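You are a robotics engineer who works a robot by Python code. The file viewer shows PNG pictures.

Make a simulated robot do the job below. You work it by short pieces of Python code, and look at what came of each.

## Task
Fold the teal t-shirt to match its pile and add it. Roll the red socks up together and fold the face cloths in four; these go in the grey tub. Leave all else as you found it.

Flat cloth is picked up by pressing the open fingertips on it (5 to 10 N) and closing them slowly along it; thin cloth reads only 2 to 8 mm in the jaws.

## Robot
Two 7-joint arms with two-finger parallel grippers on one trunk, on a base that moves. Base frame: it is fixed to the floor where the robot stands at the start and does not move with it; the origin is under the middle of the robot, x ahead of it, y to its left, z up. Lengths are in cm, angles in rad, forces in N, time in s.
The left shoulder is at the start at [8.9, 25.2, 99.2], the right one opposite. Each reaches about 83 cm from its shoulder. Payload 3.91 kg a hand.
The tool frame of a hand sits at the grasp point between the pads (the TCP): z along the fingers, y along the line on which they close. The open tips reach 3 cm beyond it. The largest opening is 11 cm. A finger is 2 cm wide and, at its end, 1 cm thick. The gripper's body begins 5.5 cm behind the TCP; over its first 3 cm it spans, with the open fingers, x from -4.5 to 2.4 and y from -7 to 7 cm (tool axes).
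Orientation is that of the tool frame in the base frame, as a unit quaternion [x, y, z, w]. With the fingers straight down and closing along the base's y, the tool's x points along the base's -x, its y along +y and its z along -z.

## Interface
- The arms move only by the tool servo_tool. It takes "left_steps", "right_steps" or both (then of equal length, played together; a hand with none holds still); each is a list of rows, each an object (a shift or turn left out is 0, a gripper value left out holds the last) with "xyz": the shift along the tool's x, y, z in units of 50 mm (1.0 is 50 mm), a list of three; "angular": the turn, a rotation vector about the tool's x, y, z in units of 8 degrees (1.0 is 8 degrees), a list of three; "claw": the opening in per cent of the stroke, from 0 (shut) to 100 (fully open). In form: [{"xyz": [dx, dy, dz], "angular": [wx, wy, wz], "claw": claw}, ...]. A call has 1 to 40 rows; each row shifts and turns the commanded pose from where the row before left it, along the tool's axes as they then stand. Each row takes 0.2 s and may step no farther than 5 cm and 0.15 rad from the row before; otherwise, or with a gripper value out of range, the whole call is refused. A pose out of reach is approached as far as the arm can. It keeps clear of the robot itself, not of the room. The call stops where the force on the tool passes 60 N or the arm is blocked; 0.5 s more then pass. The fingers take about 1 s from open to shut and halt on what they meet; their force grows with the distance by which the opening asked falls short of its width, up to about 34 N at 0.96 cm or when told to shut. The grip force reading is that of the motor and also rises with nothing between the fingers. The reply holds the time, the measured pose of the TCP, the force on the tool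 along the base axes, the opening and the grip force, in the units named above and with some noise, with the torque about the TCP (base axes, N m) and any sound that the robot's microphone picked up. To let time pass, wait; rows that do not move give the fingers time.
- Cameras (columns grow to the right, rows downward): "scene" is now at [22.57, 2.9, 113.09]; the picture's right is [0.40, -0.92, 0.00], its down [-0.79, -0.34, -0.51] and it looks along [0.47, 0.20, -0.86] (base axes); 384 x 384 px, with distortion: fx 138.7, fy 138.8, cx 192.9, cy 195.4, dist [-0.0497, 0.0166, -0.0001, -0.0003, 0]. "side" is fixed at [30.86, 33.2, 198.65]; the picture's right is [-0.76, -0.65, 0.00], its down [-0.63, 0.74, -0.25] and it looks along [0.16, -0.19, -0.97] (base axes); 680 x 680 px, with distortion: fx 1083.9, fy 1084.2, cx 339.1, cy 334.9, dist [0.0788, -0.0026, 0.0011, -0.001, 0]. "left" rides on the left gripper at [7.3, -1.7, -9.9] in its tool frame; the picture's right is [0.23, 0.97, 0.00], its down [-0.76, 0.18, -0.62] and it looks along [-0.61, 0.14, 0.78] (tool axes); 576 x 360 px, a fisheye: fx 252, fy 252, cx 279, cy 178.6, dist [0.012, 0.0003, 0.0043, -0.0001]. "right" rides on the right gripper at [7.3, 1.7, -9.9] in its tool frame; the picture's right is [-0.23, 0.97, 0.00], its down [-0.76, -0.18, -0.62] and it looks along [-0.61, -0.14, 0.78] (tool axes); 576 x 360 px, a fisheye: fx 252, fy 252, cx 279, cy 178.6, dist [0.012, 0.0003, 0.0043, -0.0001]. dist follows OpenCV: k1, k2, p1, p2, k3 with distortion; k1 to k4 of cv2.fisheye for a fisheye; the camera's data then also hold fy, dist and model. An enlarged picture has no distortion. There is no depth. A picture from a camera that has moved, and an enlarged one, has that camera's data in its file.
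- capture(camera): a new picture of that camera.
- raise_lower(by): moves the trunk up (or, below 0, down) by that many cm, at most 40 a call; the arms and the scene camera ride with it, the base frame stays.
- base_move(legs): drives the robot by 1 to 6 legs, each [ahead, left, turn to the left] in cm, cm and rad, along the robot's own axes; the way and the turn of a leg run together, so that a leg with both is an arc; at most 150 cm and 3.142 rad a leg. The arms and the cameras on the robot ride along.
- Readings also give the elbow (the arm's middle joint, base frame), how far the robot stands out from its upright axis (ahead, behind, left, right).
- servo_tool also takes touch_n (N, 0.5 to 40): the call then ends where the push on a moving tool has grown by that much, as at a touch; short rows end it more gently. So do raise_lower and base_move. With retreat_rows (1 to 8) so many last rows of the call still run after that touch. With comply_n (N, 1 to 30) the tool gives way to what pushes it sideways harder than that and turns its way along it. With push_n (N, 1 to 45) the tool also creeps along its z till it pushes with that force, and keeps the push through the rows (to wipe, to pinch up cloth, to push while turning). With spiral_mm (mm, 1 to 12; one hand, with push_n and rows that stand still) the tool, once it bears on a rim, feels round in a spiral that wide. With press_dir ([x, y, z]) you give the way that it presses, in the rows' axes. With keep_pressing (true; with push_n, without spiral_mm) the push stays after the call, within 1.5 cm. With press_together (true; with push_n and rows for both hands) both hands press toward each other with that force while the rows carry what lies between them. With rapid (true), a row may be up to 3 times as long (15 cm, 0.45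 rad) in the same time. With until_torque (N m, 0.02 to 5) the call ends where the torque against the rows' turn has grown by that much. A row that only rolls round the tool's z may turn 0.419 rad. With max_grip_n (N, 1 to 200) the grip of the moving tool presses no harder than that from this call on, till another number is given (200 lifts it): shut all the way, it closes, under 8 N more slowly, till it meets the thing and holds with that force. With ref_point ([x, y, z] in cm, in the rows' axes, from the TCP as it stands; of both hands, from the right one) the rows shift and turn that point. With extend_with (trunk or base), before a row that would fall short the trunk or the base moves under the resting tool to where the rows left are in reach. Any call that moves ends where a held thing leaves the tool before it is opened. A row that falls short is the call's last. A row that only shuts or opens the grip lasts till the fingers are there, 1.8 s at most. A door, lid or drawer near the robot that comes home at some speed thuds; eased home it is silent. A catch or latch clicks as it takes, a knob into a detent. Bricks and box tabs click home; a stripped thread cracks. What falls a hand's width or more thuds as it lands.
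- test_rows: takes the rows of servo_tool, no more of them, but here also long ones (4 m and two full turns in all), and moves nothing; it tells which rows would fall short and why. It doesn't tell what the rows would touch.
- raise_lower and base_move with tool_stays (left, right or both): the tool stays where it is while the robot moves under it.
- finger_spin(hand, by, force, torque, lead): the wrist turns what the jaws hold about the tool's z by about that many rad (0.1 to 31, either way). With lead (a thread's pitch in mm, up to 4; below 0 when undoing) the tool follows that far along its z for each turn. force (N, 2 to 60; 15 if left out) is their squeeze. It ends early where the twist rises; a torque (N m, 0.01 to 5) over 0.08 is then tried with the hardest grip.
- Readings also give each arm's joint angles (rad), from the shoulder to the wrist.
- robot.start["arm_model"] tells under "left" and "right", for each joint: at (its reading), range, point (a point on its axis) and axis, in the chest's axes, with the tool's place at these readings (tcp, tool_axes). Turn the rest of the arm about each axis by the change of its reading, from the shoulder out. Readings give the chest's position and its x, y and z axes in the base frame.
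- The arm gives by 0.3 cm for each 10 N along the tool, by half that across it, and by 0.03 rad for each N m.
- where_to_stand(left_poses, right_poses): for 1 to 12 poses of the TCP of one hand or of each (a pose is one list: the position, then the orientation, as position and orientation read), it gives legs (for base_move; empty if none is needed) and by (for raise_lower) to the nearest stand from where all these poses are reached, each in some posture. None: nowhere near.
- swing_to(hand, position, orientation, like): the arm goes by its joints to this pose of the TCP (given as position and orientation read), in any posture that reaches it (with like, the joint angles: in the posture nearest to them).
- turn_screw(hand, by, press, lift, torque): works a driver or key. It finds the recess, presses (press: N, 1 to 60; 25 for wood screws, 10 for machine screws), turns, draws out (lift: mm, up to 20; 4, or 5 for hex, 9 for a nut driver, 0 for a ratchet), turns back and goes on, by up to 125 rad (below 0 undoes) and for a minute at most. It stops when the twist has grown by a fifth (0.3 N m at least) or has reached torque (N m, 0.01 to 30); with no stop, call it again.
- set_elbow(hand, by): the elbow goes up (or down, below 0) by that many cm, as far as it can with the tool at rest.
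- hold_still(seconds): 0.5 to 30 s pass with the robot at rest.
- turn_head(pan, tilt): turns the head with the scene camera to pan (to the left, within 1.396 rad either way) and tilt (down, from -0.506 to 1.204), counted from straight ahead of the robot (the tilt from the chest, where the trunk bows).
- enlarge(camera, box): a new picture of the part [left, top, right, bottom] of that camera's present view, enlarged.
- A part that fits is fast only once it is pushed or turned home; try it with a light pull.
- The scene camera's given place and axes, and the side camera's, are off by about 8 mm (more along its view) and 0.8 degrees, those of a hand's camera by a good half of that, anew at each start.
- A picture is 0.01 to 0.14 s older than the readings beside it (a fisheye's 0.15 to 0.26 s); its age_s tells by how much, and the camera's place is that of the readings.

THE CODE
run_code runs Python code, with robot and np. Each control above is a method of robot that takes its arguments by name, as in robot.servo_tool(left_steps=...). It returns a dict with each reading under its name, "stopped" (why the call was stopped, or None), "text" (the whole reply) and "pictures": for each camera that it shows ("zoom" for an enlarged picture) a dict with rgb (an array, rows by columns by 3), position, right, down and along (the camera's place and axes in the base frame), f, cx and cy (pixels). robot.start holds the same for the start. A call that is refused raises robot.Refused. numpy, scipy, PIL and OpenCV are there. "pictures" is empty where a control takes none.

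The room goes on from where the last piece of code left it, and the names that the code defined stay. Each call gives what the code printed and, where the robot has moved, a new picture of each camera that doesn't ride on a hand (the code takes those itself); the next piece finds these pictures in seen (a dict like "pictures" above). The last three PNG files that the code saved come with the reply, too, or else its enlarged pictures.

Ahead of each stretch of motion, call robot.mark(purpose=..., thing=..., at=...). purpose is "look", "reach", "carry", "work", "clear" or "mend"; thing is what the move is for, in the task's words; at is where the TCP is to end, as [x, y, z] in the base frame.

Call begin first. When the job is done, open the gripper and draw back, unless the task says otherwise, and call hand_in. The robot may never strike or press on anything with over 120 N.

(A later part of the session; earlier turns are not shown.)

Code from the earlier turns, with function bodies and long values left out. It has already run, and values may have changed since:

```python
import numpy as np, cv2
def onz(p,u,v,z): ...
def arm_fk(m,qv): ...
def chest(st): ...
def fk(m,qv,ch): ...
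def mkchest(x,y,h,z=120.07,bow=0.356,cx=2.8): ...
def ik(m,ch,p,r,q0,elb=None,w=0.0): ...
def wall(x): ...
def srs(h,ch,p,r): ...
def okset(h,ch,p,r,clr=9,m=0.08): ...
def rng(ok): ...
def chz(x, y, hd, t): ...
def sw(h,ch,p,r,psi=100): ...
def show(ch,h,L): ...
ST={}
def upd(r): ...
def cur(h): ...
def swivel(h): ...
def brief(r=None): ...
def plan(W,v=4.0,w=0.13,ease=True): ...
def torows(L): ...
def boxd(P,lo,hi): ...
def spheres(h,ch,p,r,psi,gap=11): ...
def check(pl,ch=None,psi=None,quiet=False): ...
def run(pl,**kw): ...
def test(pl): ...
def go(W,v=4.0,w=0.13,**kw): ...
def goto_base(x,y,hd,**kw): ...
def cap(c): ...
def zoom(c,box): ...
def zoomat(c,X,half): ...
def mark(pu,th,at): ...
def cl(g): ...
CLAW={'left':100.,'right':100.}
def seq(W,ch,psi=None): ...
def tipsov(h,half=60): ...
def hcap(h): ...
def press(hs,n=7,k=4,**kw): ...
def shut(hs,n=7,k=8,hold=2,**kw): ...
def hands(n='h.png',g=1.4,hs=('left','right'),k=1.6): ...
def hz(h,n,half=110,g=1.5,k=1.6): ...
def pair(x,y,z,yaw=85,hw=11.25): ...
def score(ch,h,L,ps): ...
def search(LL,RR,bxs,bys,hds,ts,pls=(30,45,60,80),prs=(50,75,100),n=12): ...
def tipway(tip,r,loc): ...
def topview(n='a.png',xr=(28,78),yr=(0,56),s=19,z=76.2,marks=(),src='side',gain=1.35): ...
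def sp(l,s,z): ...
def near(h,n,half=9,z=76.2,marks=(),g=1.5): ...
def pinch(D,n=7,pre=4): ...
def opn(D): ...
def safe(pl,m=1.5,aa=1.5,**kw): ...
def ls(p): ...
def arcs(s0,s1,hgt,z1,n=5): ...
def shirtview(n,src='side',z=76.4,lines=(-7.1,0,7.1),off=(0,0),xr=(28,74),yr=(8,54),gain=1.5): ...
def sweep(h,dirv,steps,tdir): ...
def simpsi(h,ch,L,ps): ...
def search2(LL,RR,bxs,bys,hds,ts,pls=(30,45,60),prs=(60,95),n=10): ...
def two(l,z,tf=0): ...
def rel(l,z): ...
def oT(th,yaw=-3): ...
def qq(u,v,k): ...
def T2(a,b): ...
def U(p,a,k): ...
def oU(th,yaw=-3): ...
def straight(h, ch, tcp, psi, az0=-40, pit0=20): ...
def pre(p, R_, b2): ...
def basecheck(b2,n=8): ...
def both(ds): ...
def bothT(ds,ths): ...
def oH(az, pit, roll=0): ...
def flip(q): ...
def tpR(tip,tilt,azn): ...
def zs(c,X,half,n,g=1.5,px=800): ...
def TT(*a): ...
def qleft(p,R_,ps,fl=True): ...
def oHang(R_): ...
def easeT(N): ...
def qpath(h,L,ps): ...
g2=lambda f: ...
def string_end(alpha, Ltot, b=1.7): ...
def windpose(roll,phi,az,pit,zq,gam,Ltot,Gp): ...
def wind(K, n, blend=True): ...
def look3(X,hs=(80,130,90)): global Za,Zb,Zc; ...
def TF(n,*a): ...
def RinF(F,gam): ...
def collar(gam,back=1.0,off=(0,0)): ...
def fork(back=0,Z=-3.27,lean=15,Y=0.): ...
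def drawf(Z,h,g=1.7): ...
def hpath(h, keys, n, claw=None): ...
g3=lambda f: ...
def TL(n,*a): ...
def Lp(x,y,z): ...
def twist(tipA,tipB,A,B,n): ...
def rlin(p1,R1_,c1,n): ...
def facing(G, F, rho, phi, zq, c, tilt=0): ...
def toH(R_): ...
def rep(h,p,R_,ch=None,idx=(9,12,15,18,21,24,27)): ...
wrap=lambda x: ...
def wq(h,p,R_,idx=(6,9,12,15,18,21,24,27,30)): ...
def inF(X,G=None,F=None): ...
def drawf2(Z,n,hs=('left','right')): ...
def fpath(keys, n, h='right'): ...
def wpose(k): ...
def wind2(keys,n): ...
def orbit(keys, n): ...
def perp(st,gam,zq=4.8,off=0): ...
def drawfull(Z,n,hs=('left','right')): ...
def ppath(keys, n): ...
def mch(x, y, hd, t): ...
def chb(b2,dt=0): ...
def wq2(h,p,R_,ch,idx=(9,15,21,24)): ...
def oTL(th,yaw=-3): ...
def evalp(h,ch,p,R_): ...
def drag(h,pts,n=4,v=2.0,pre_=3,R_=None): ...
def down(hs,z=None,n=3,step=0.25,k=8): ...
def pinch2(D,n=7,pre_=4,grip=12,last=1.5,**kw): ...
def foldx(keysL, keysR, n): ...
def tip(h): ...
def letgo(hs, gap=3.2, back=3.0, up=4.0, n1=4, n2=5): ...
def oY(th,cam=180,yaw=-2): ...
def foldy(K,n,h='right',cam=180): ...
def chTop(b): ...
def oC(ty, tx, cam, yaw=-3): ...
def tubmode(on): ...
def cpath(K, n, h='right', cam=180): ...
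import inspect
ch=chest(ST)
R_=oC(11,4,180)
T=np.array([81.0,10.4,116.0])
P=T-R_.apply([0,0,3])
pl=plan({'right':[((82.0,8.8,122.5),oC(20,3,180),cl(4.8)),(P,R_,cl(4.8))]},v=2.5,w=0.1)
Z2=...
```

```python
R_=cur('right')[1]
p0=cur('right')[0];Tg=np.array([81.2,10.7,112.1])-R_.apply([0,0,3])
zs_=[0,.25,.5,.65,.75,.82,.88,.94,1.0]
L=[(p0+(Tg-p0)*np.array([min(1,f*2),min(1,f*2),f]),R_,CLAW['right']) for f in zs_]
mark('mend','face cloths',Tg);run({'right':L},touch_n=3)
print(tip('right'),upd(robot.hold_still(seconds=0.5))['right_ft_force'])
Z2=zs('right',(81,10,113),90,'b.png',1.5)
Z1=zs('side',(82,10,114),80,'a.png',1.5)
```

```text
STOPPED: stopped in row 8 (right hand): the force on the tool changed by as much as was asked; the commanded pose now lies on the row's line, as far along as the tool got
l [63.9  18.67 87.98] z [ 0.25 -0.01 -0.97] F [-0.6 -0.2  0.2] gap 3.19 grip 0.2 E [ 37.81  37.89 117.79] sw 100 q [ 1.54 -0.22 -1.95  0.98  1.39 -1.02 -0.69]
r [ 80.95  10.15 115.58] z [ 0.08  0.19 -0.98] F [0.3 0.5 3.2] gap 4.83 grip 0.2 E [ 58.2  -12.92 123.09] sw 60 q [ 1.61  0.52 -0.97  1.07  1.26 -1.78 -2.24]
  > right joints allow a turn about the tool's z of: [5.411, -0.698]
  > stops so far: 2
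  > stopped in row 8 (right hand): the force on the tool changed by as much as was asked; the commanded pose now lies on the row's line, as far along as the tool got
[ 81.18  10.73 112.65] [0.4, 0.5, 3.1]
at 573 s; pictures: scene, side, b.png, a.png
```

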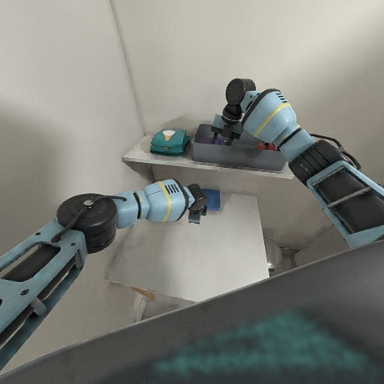

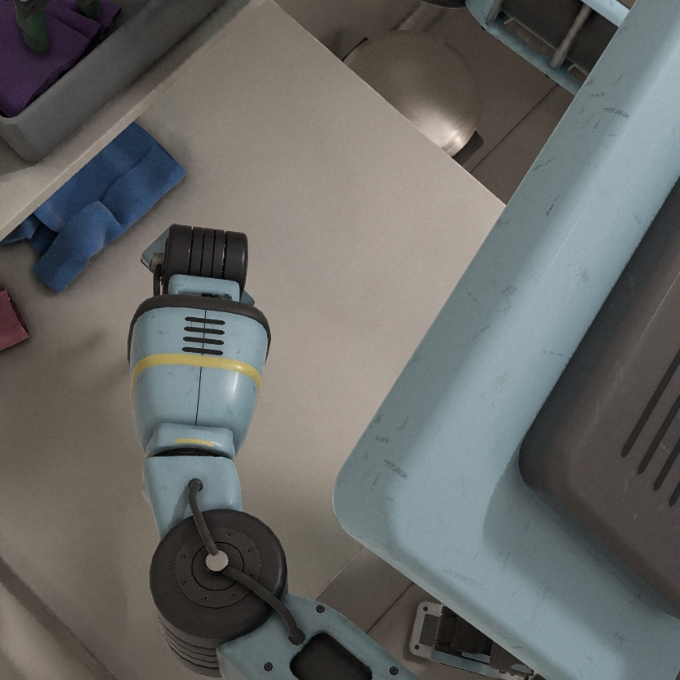

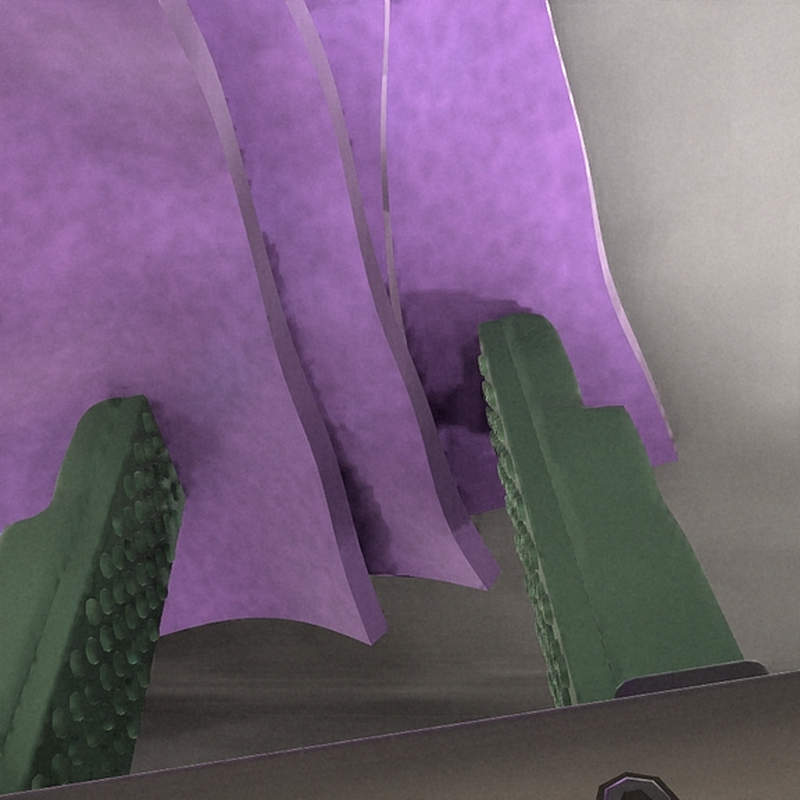

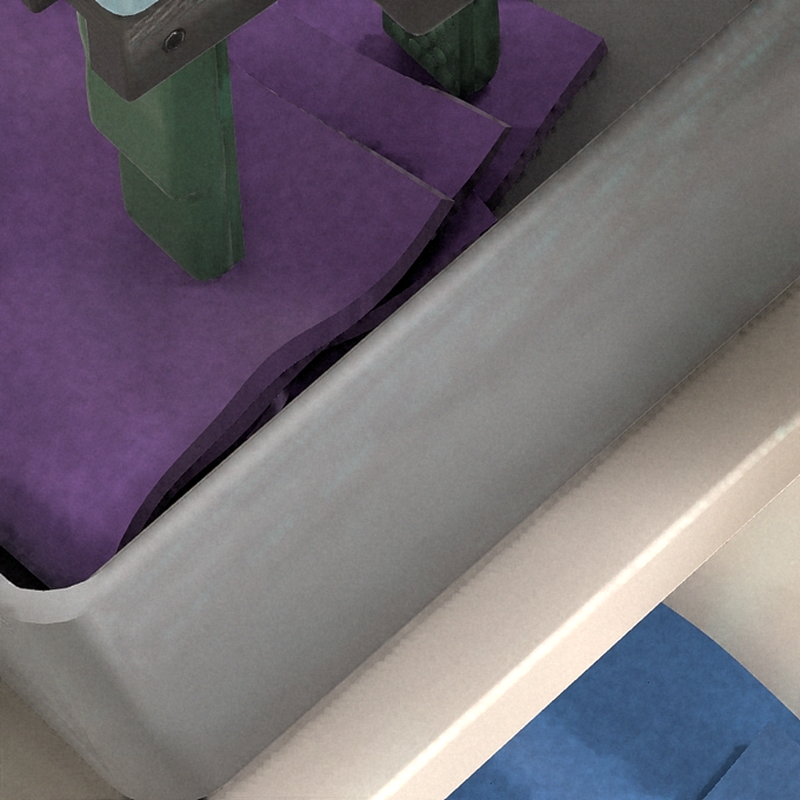

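```python
p,R_=cur('right');g0=ST['right_finger_gap']
yax=R_.apply([0,1,0]);sg=1 if yax[1]>0 else -1
I=p+R_.apply([0,sg*g0/2,3]);print('inner tip',I)
L=[(p,R_,CLAW['right'])]
for g,t in[(4.4,13.5),(3.9,15.2),(3.4,17),(2.9,19),(2.4,21),(1.9,22.5),(1.5,23)]:
    Rr=oC(t,4,180);L.append((I-Rr.apply([0,sg*g/2,3]),Rr,cl(g)))
    print(g,t,'outer edge',(L[-1][0]+Rr.apply([0,-sg*(g/2+1),3])).round(2))
Rr=L[-1][1];L.append((I-Rr.apply([0,sg*0.5,3]),Rr,0.));L+= [L[-1]]*3
mark('mend','face cloths',L[-1][0]);run({'right':L},max_grip_n=20)
Z2=zs('right',(81,10,113),90,'b.png',1.5)
Z1=zs('side',(82,10,114),80,'a.png',1.5)
```

```text
inner tip [ 81.27  13.1  113.12]
4.4 13.5 outer edge [ 81.08   7.85 111.86]
3.9 15.2 outer edge [ 81.11   8.37 111.84]
3.4 17 outer edge [ 81.14   8.89 111.84]
2.9 19 outer edge [ 81.16   9.41 111.85]
2.4 21 outer edge [ 81.19   9.92 111.9 ]
1.9 22.5 outer edge [ 81.2   10.42 112.01]
1.5 23 outer edge [ 81.21  10.79 112.15]
l [63.89 18.68 88.  ] z [ 0.25 -0.01 -0.97] F [-0.7 -0.1  0.3] gap 3.19 grip 0.0 E [ 37.81  37.89 117.79] sw 100 q [ 1.54 -0.22 -1.95  0.98  1.39 -1.02 -0.69]
r [ 80.98  11.44 115.64] z [ 0.08  0.39 -0.92] F [-0.7 -0.4  3.3] gap 0.81 grip 20.5 E [ 57.9  -14.49 121.2 ] sw 55 q [ 1.53  0.56 -0.87  1.13  1.33 -1.66 -2.24]
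  > right joints allow a turn about the tool's z of: [5.411, -0.698]
  > stops so far: 2
at 575 s; pictures: scene, side, b.png, a.png
```

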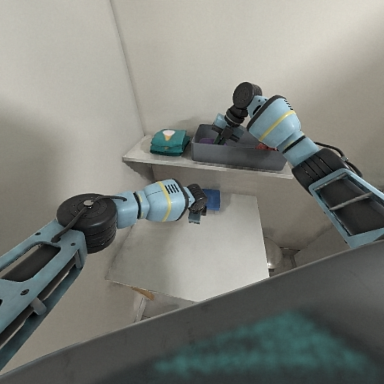

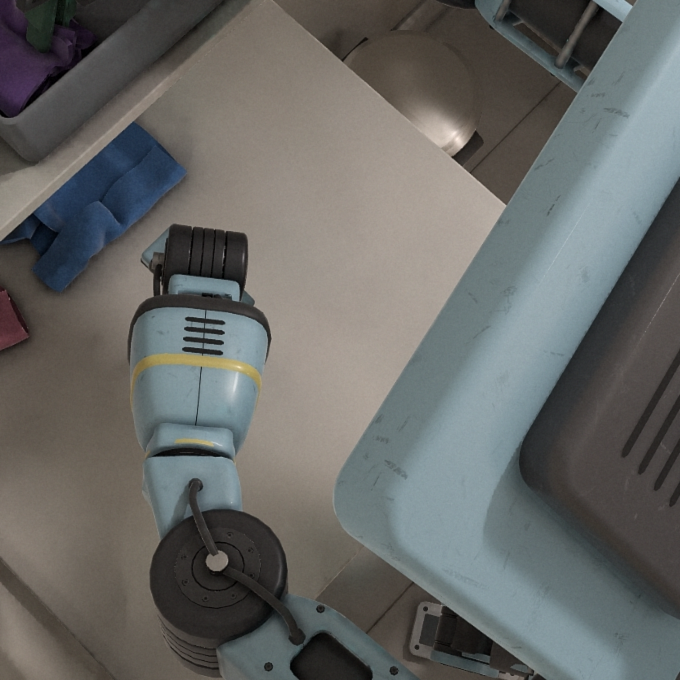

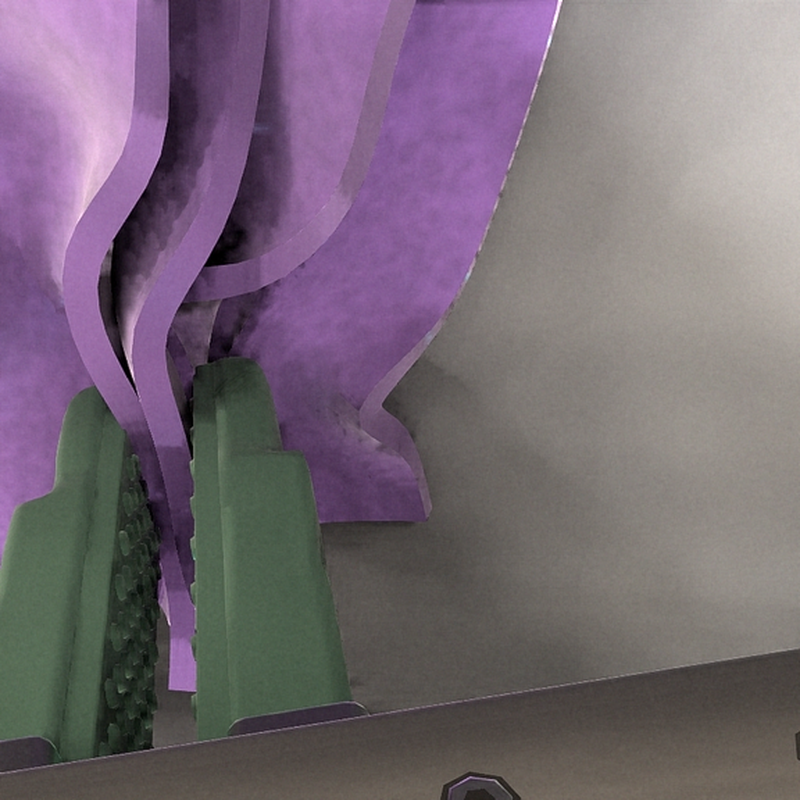

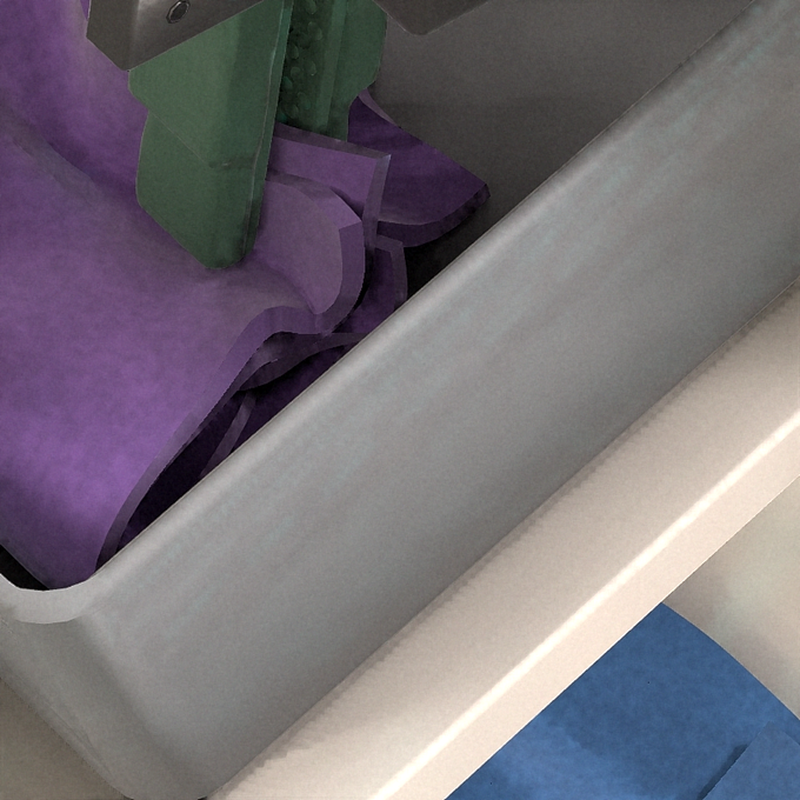

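```python
p,R_=cur('right');T0=tip('right');print(T0)
pl=cpath([(0,*T0,23,4),(.4,T0[0]+.1,T0[1]-0.3,114.3,25,3),(1,T0[0]+.3,T0[1]-2.2,115.0,29,2)],7)
mark('mend','face cloths',pl['right'][-1][0])
if safe(pl,m=0.8,psi={'right':55}): run(pl)
Z2=zs('right',(82,11,113),110,'b.png',1.5)
Z1=zs('side',(82,10,114),80,'a.png',1.5)
```

```text
[ 81.23  12.6  112.88]
right start off [0. 0. 0.] max step 0.021 0.7
right rows 7 margin (np.float64(0.34), 0, array([ 1.53,  0.56, -0.86,  1.13,  1.33, -1.66, -2.24])) out of reach [] {'bwall': (5.4, 'cam', 7), 'tubF': (0.8, 'body', 0), 'tubB': (4.8, 'cam', 0), 'tubR': (5.4, 'fore', 7), 'socks': (4.6, 'body', 7)}
arm-arm (np.float64(18.5), 'wrist', 'body', 0)
NOT SAFE
at 575 s; pictures: scene, side, b.png, a.png
```

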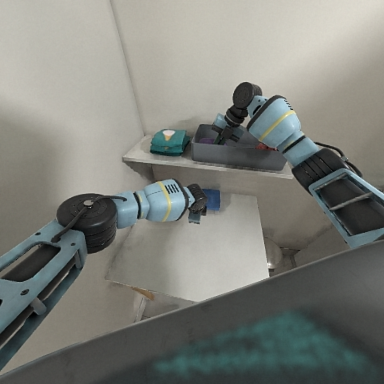

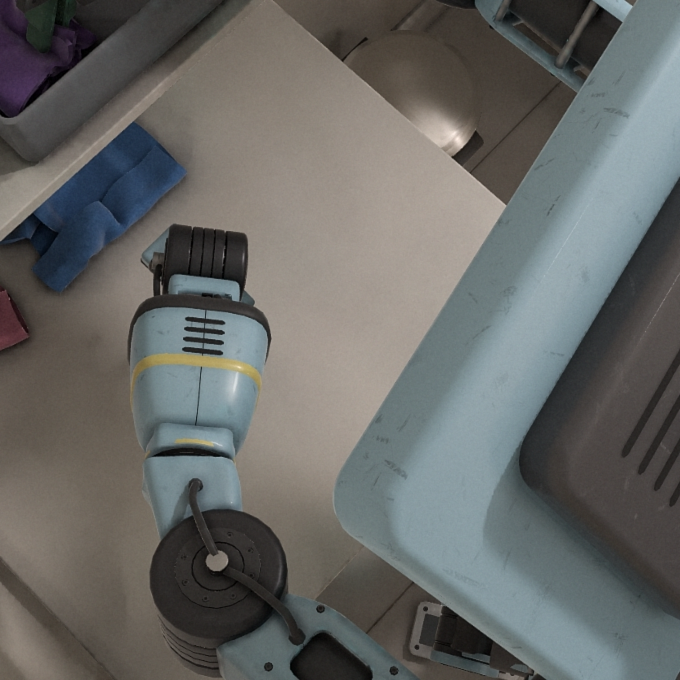

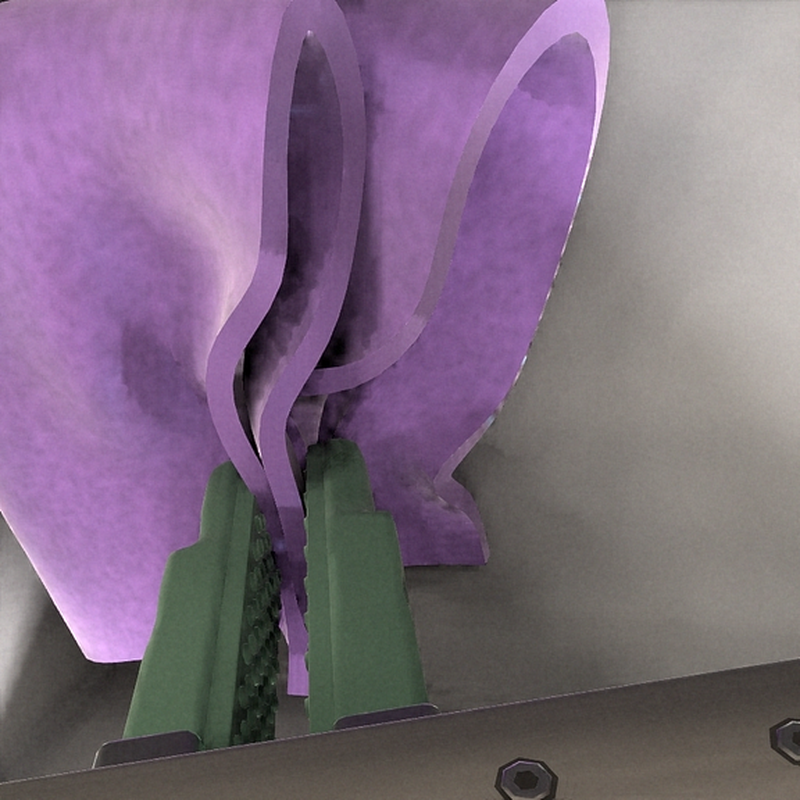

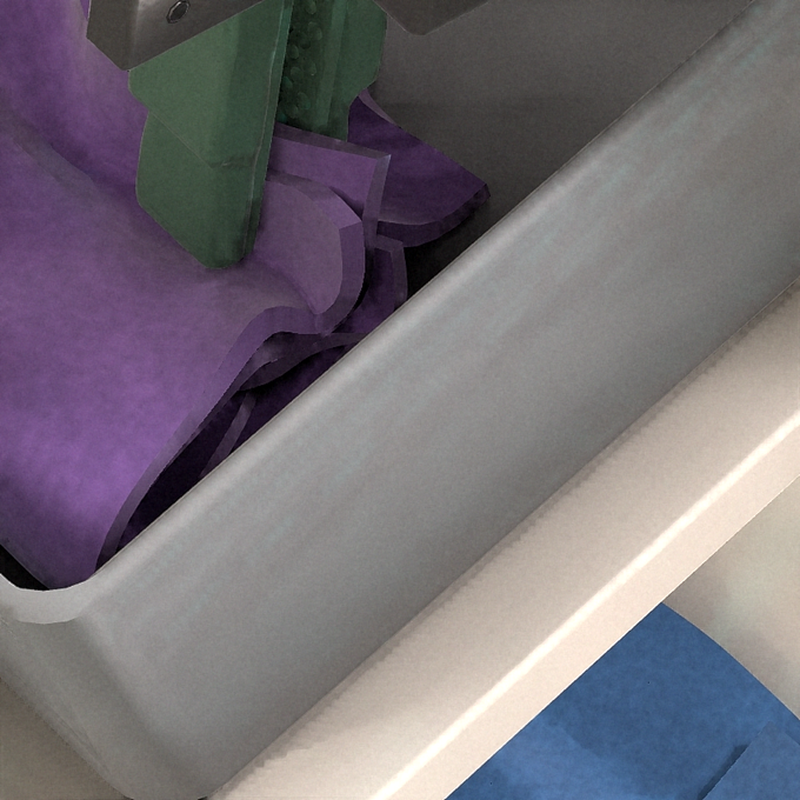

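```python
mark('mend','face cloths',pl['right'][-1][0]);run(pl)
Z2=zs('right',(82,11,113),110,'b.png',1.5)
Z1=zs('side',(82,10,114),80,'a.png',1.5)
```

```text
l [63.92 18.68 88.01] z [ 0.25 -0.01 -0.97] F [-0.6 -0.2  0.2] gap 3.19 grip 0.0 E [ 37.81  37.9  117.92] sw 105 q [ 1.54 -0.22 -1.95  0.98  1.39 -1.02 -0.69]
r [ 81.38   9.   117.58] z [ 0.05  0.47 -0.88] F [-0.3  0.6  0.8] gap 0.76 grip 19.5 E [ 57.7  -16.41 121.3 ] sw 55 q [ 1.52  0.61 -0.8   1.12  1.41 -1.67 -2.28]
  > right joints allow a turn about the tool's z of: [5.411, -0.698]
  > stops so far: 2
at 577 s; pictures: scene, side, b.png, a.png
```

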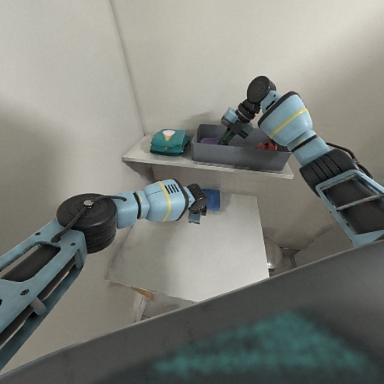

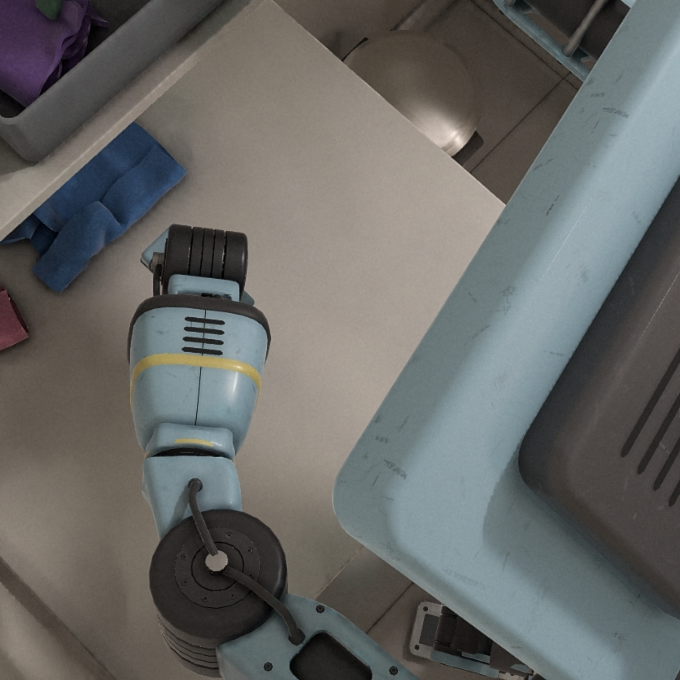

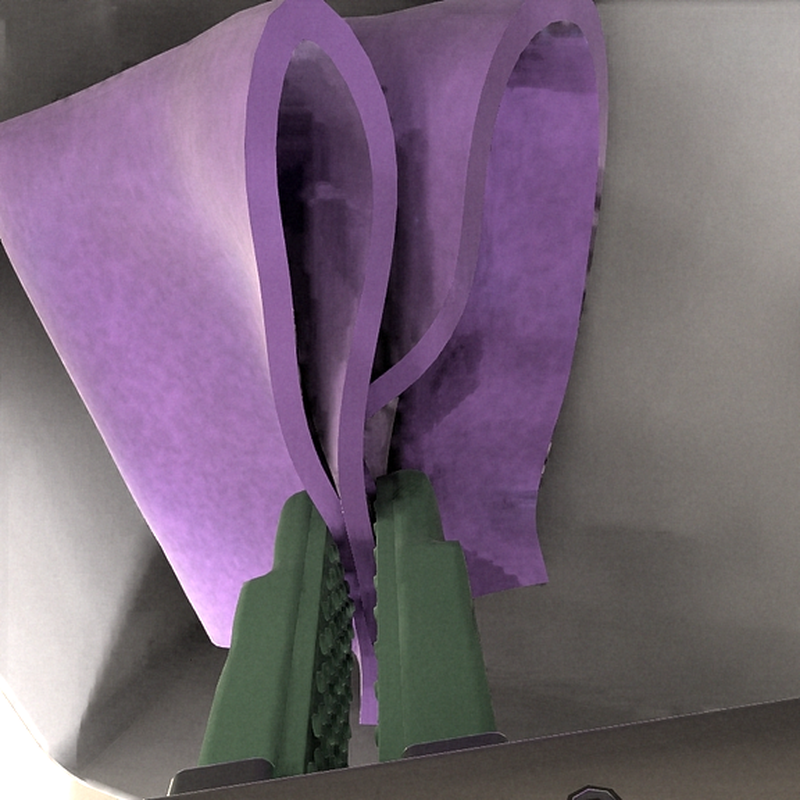

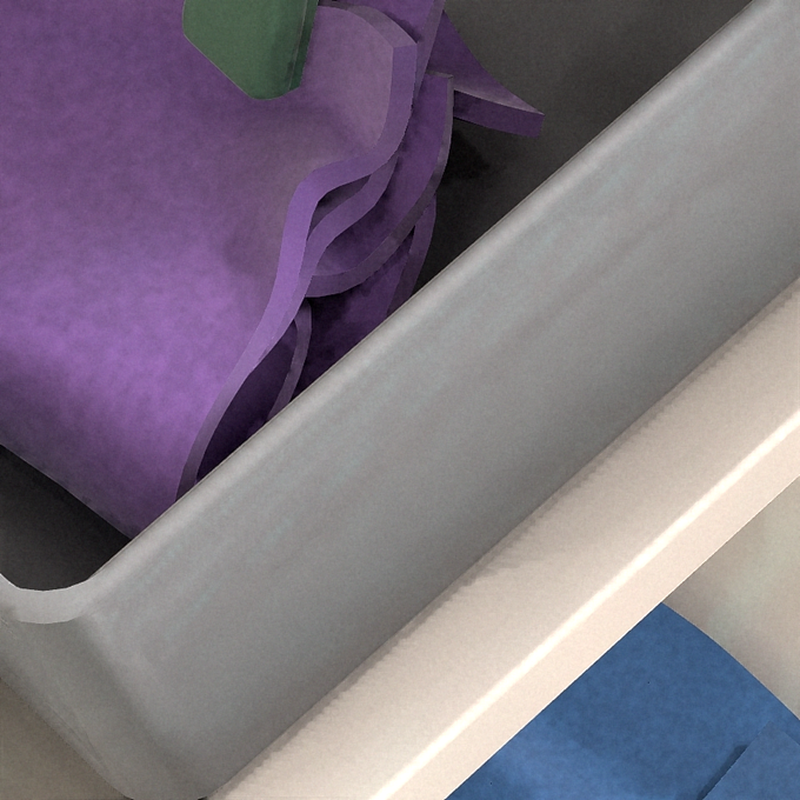

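```python
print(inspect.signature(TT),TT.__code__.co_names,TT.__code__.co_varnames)
print('bottom corner',TT((Z1,(543,118)),(Z2,(547,582))))
print('tube bottom end',onz(Z2,600/Z2['k'],30/Z2['k'],112.5))
print('spine front',onz(Z1,150/Z1['k'],540/Z1['k'],113.5))
print(tip('right'))
Z3=zs('scene',(82,10,114),22,'c.png',1.3)
Z4=zs('right',(80,9,112),70,'b.png',1.8)
```

```text
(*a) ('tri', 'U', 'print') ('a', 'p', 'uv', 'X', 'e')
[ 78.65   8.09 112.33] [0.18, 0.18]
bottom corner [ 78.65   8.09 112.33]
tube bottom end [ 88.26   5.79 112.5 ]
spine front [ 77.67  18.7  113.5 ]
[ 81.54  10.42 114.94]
at 577 s; pictures: c.png, b.png
```

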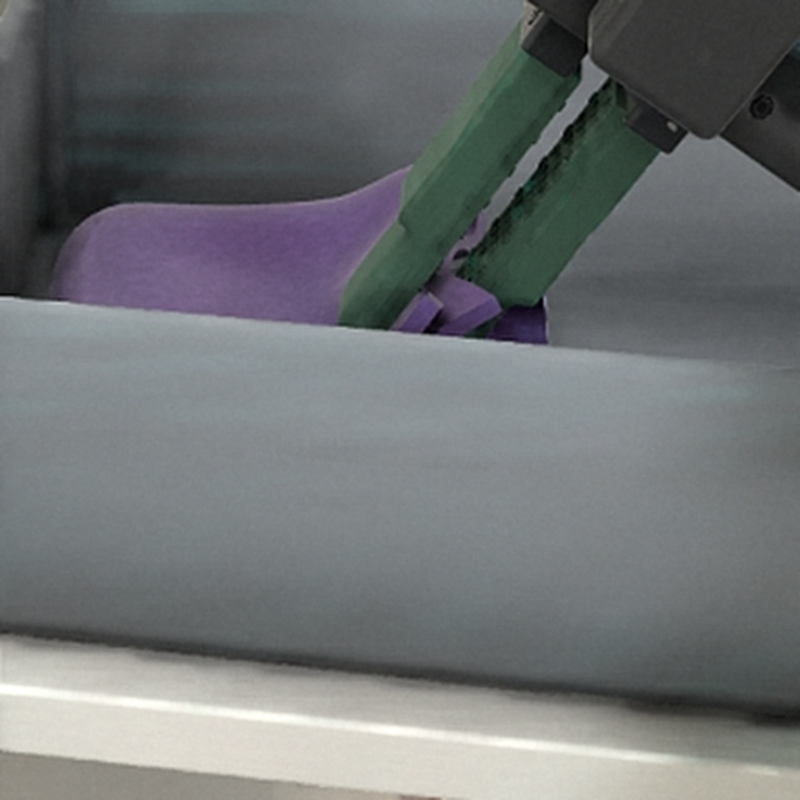

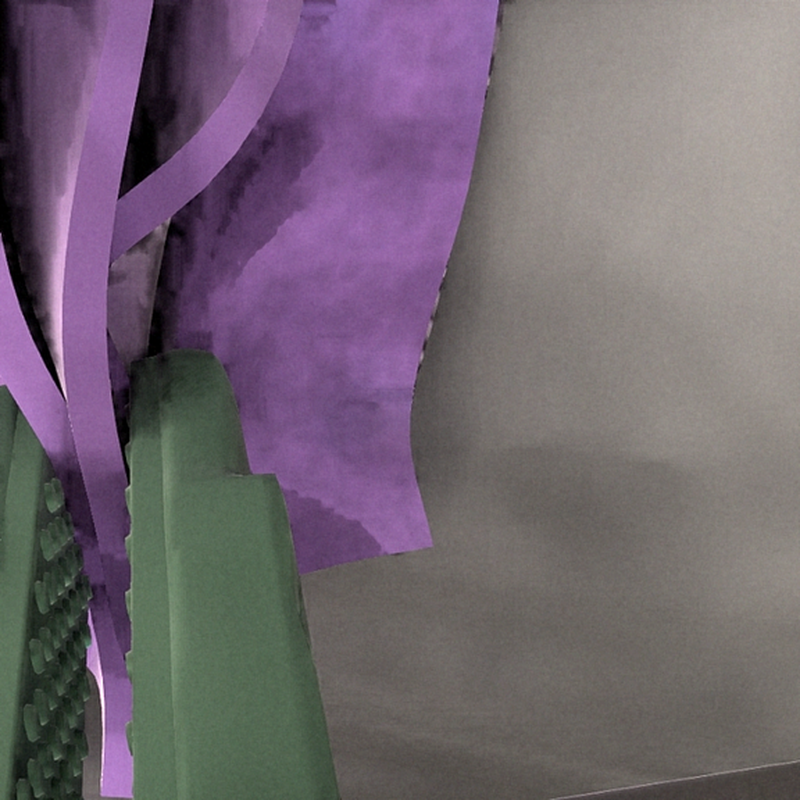

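```python
mark('mend','face cloths',cur('right')[0])
r=upd(robot.servo_tool(right_steps=[{'claw':float(cl(1.5))},{},{}]));CLAW['right']=cl(1.5);brief(r)
Z2=zs('right',(82,11,113),110,'b.png',1.5)
Z1=zs('side',(82,10,114),80,'a.png',1.5)
```

```text
l [63.92 18.68 87.99] z [ 0.25 -0.01 -0.97] F [-0.8  0.1  0. ] gap 3.19 grip 0.0 E [ 37.81  37.9  117.92] sw 105 q [ 1.54 -0.22 -1.95  0.98  1.39 -1.02 -0.69]
r [ 81.39   9.01 117.57] z [ 0.05  0.48 -0.88] F [-0.1  0.3  1. ] gap 1.46 grip 0.1 E [ 57.6  -16.41 121.2 ] sw 50 q [ 1.52  0.61 -0.8   1.12  1.41 -1.67 -2.28]
  > right joints allow a turn about the tool's z of: [5.411, -0.698]
  > stops so far: 2
at 578 s; pictures: scene, side, b.png, a.png
```

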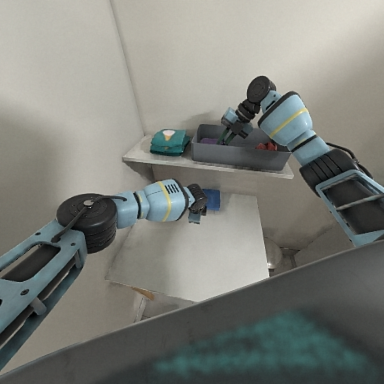

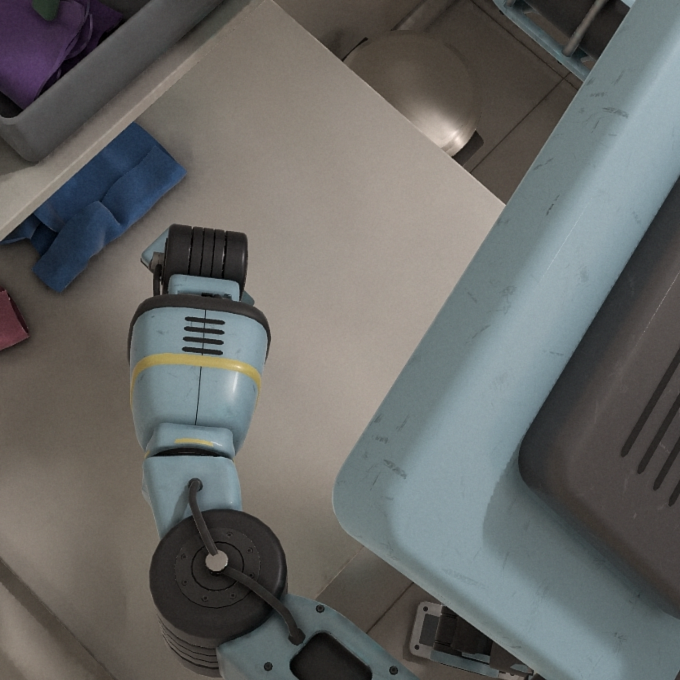

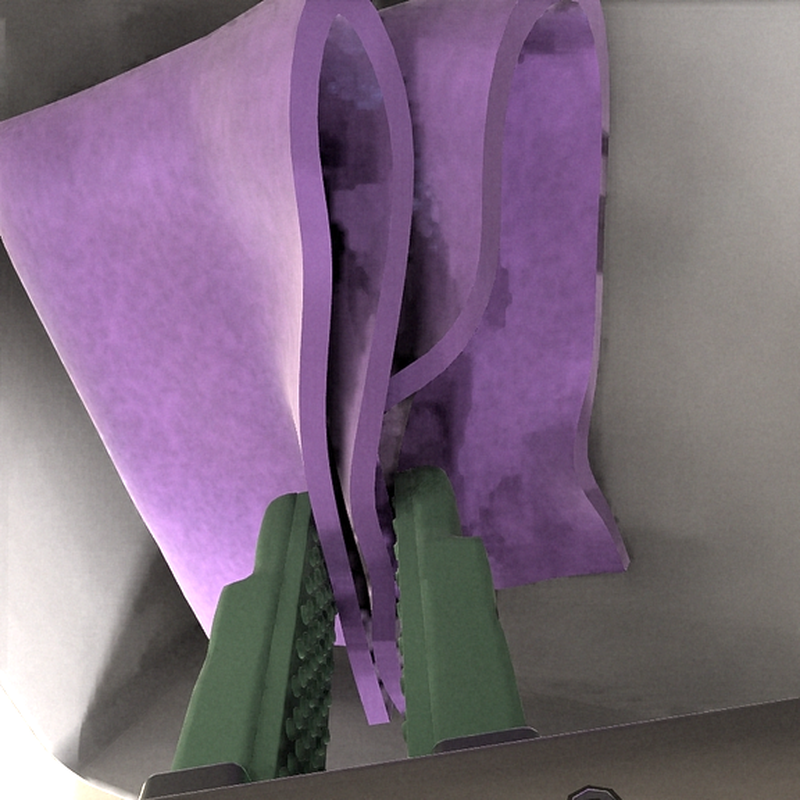

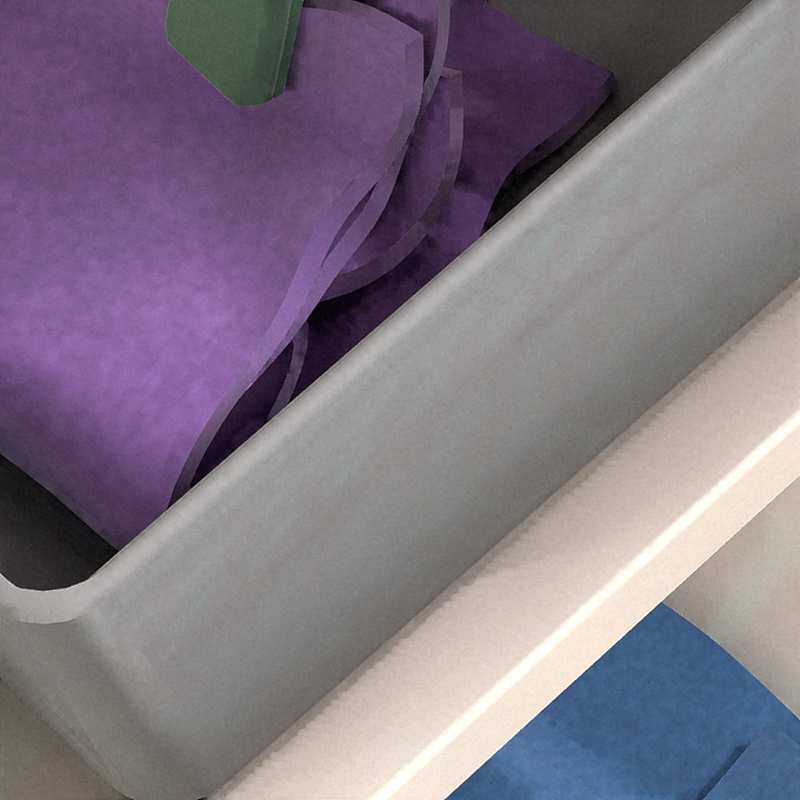

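```python
print('bottom corner',TT((Z1,(612,74)),(Z2,(627,569))))
r=upd(robot.servo_tool(right_steps=[{'claw':0.},{},{}],max_grip_n=20));CLAW['right']=0.;brief(r)
Z2=zs('right',(82,11,113),110,'b.png',1.5)
Z1=zs('side',(82,10,114),80,'a.png',1.5)
```

```text
[ 78.69   6.45 111.67] [0.2, 0.2]
bottom corner [ 78.69   6.45 111.67]
l [63.92 18.68 87.99] z [ 0.25 -0.01 -0.97] F [-0.5 -0.1  0.2] gap 3.19 grip 0.0 E [ 37.81  37.9  117.92] sw 105 q [ 1.54 -0.22 -1.95  0.98  1.39 -1.02 -0.69]
r [ 81.39   9.01 117.56] z [ 0.05  0.47 -0.88] F [-0.2  0.3  1. ] gap 0.73 grip 23.8 E [ 57.7  -16.28 121.29] sw 50 q [ 1.52  0.61 -0.8   1.12  1.41 -1.67 -2.28]
  > right joints allow a turn about the tool's z of: [5.411, -0.698]
  > stops so far: 2
at 579 s; pictures: scene, side, b.png, a.png
```

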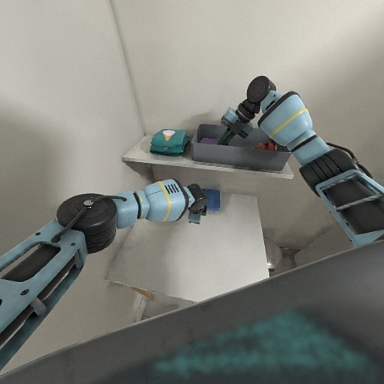

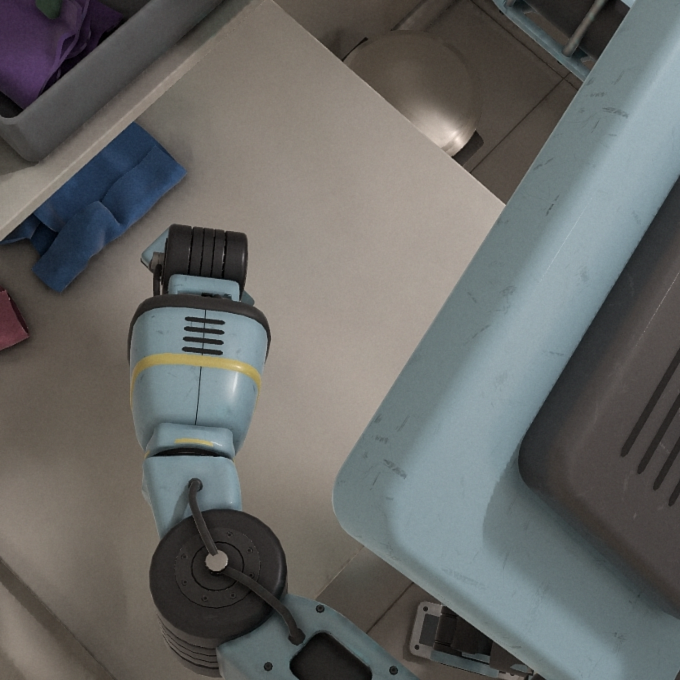

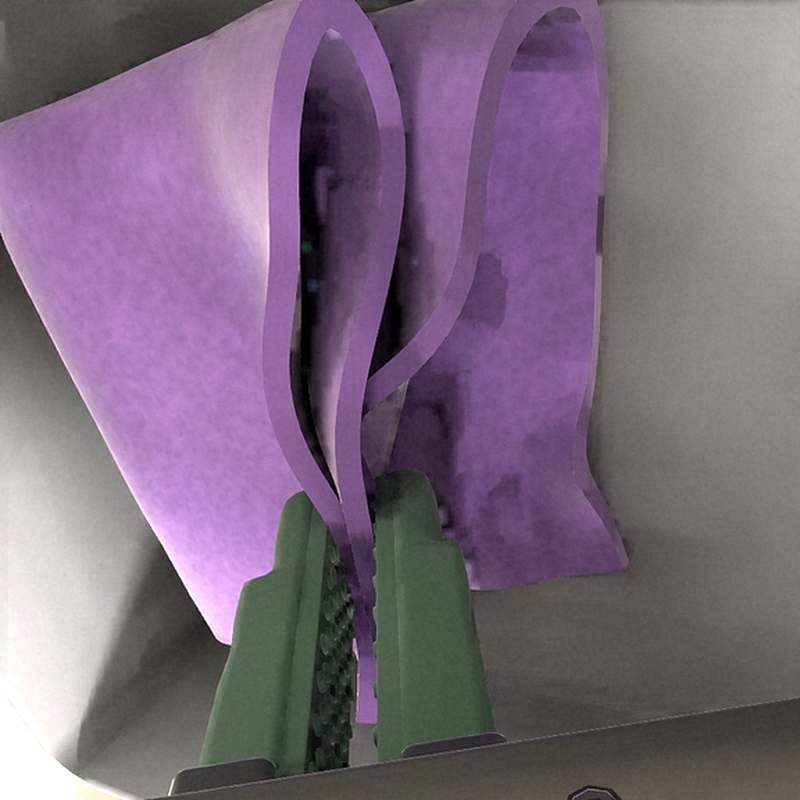

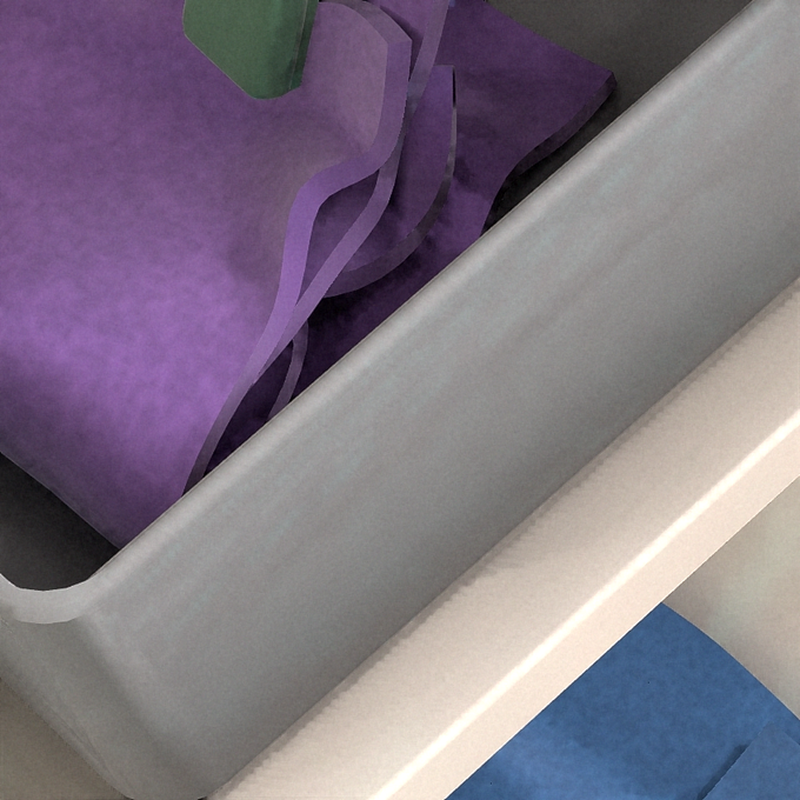

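```python
T0=tip('right');print(T0)
pl=cpath([(0,*T0,29,2),(1,T0[0]+.5,T0[1]-2.0,114.5,30,1)],5)
mark('mend','face cloths',pl['right'][-1][0])
if safe(pl,m=0.5,psi={'right':50}): run(pl)
Z2=zs('right',(82,10,113),120,'b.png',1.5)
Z1=zs('side',(82,10,114),80,'a.png',1.5)
```

```text
[ 81.55  10.43 114.92]
right start off [0. 0. 0.] max step 0.008 0.5
right rows 5 margin (np.float64(0.32), 1, array([ 1.5 ,  0.6 , -0.75,  1.12,  1.38, -1.69, -2.29])) out of reach [] {'bwall': (4.6, 'cam', 5), 'tubF': (2.0, 'body', 0), 'tubB': (3.9, 'cam', 5), 'tubR': (4.1, 'fore', 5), 'socks': (2.8, 'body', 5)}
arm-arm (np.float64(21.3), 'wrist', 'body', 0)
l [63.91 18.68 87.99] z [ 0.25 -0.01 -0.97] F [-0.5  0.   0.2] gap 3.19 grip 0.0 E [ 37.81  37.9  117.92] sw 105 q [ 1.54 -0.22 -1.95  0.98  1.39 -1.02 -0.69]
r [ 81.96   6.94 117.16] z [ 0.04  0.5  -0.87] F [-0.3  0.   1. ] gap 0.73 grip 23.1 E [ 57.39 -17.5  120.88] sw 50 q [ 1.5   0.65 -0.77  1.11  1.44 -1.67 -2.33]
  > right joints allow a turn about the tool's z of: [5.411, -0.524]
  > stops so far: 2
at 581 s; pictures: scene, side, b.png, a.png
```

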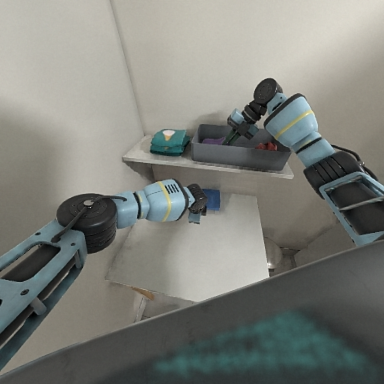

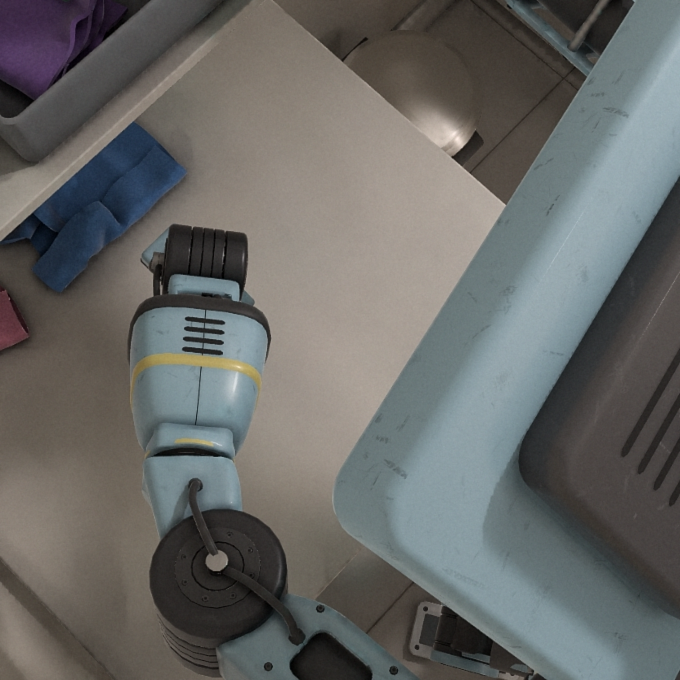

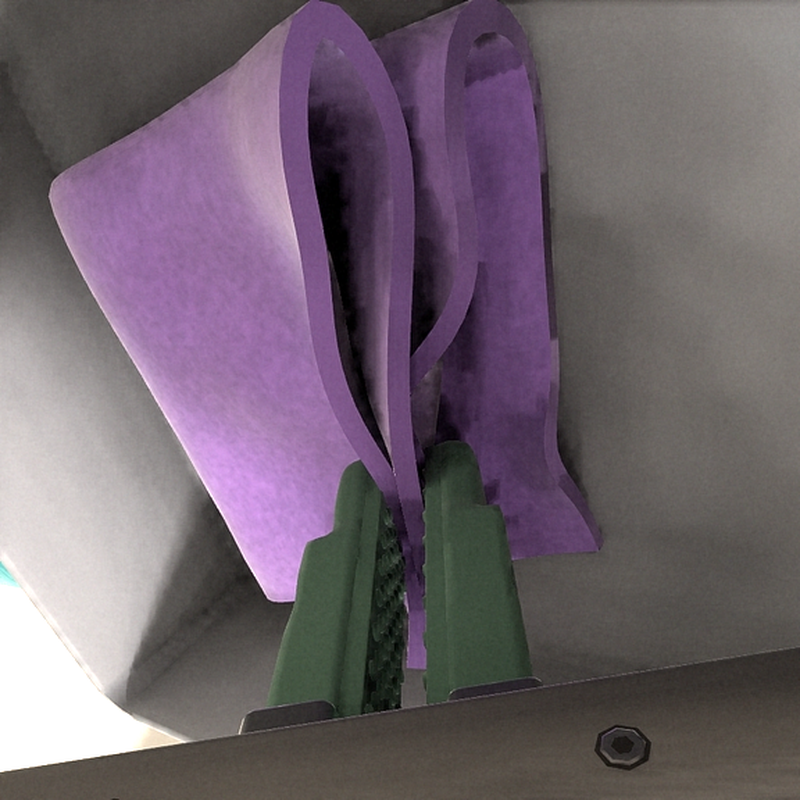

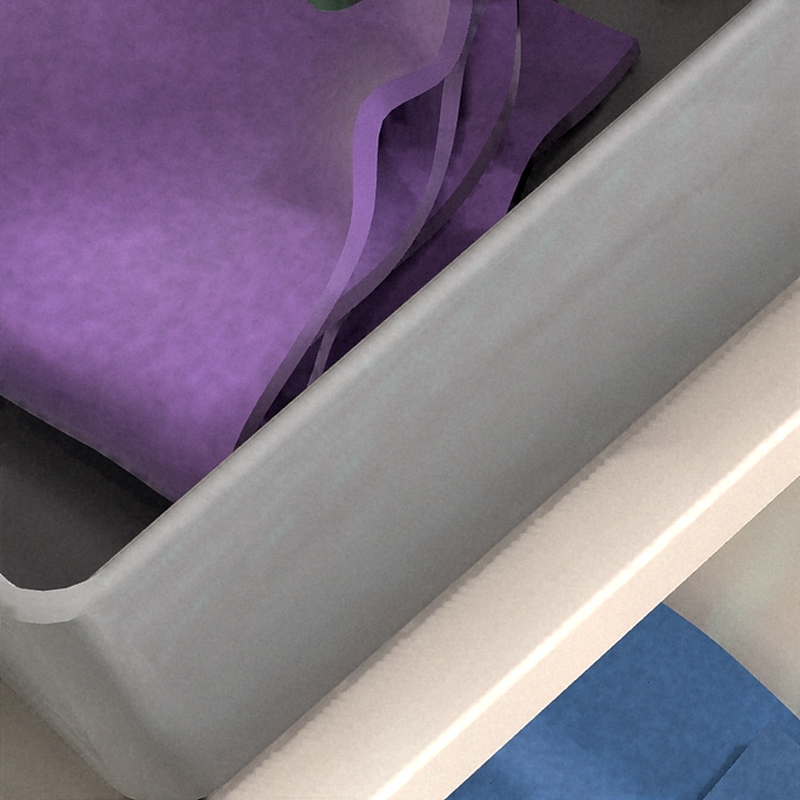

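```python
p,R_=cur('right');g0=ST['right_finger_gap']
sg=1 if R_.apply([0,1,0])[1]>0 else -1
I=p+R_.apply([0,sg*g0/2,3]);L=[(p,R_,0.)]
for g,t,dz,dy in[(1.6,29,0,0),(2.5,27.5,0.1,0),(3.4,26,0.3,-0.1),(4.3,24.5,0.7,-0.3),(4.6,24,1.8,-0.6),(4.6,24,3.6,-0.9),(4.6,25,6,-1.2),(4.6,26,8,-1.4),(4.6,27,8.8,-1.5)]:
    Rr=oC(t,1+dz/3,180);L.append((I+[0,dy,dz]-Rr.apply([0,sg*g/2,3]),Rr,cl(g)))
pl={'right':L}
if safe(pl,m=0.5,psi={'right':50}):
    mark('clear','face cloths',L[-1][0]);run(pl)
Z2=zs('right',(83,10,113),100,'b.png',1.5)
Z1=zs('side',(82,10,114),80,'a.png',1.5)
```

```text
right rows 9 margin (np.float64(0.2), 8, array([ 1.66,  0.65, -0.78,  1.07,  1.41, -1.81, -2.34])) out of reach [] {'bwall': (4.5, 'cam', 0), 'tubF': (2.4, 'fore', 1), 'tubB': (3.9, 'cam', 1), 'tubR': (4.1, 'fore', 0), 'socks': (2.7, 'body', 1)}
arm-arm (np.float64(22.3), 'wrist', 'body', 1)
l [63.91 18.67 87.97] z [ 0.25 -0.01 -0.97] F [-0.6 -0.3  0.2] gap 3.19 grip 0.1 E [ 37.8   37.89 117.8 ] sw 100 q [ 1.54 -0.22 -1.95  0.97  1.39 -1.02 -0.69]
r [ 81.8    3.79 125.16] z [ 0.09  0.45 -0.89] F [0.  0.4 1. ] gap 4.56 grip 0.1 E [ 57.61 -17.79 125.39] sw 50 q [ 1.67  0.66 -0.76  1.07  1.42 -1.81 -2.34]
  > right joints allow a turn about the tool's z of: [5.411, -0.524]
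  > stops so far: 2
at 583 s; pictures: scene, side, b.png, a.png
```

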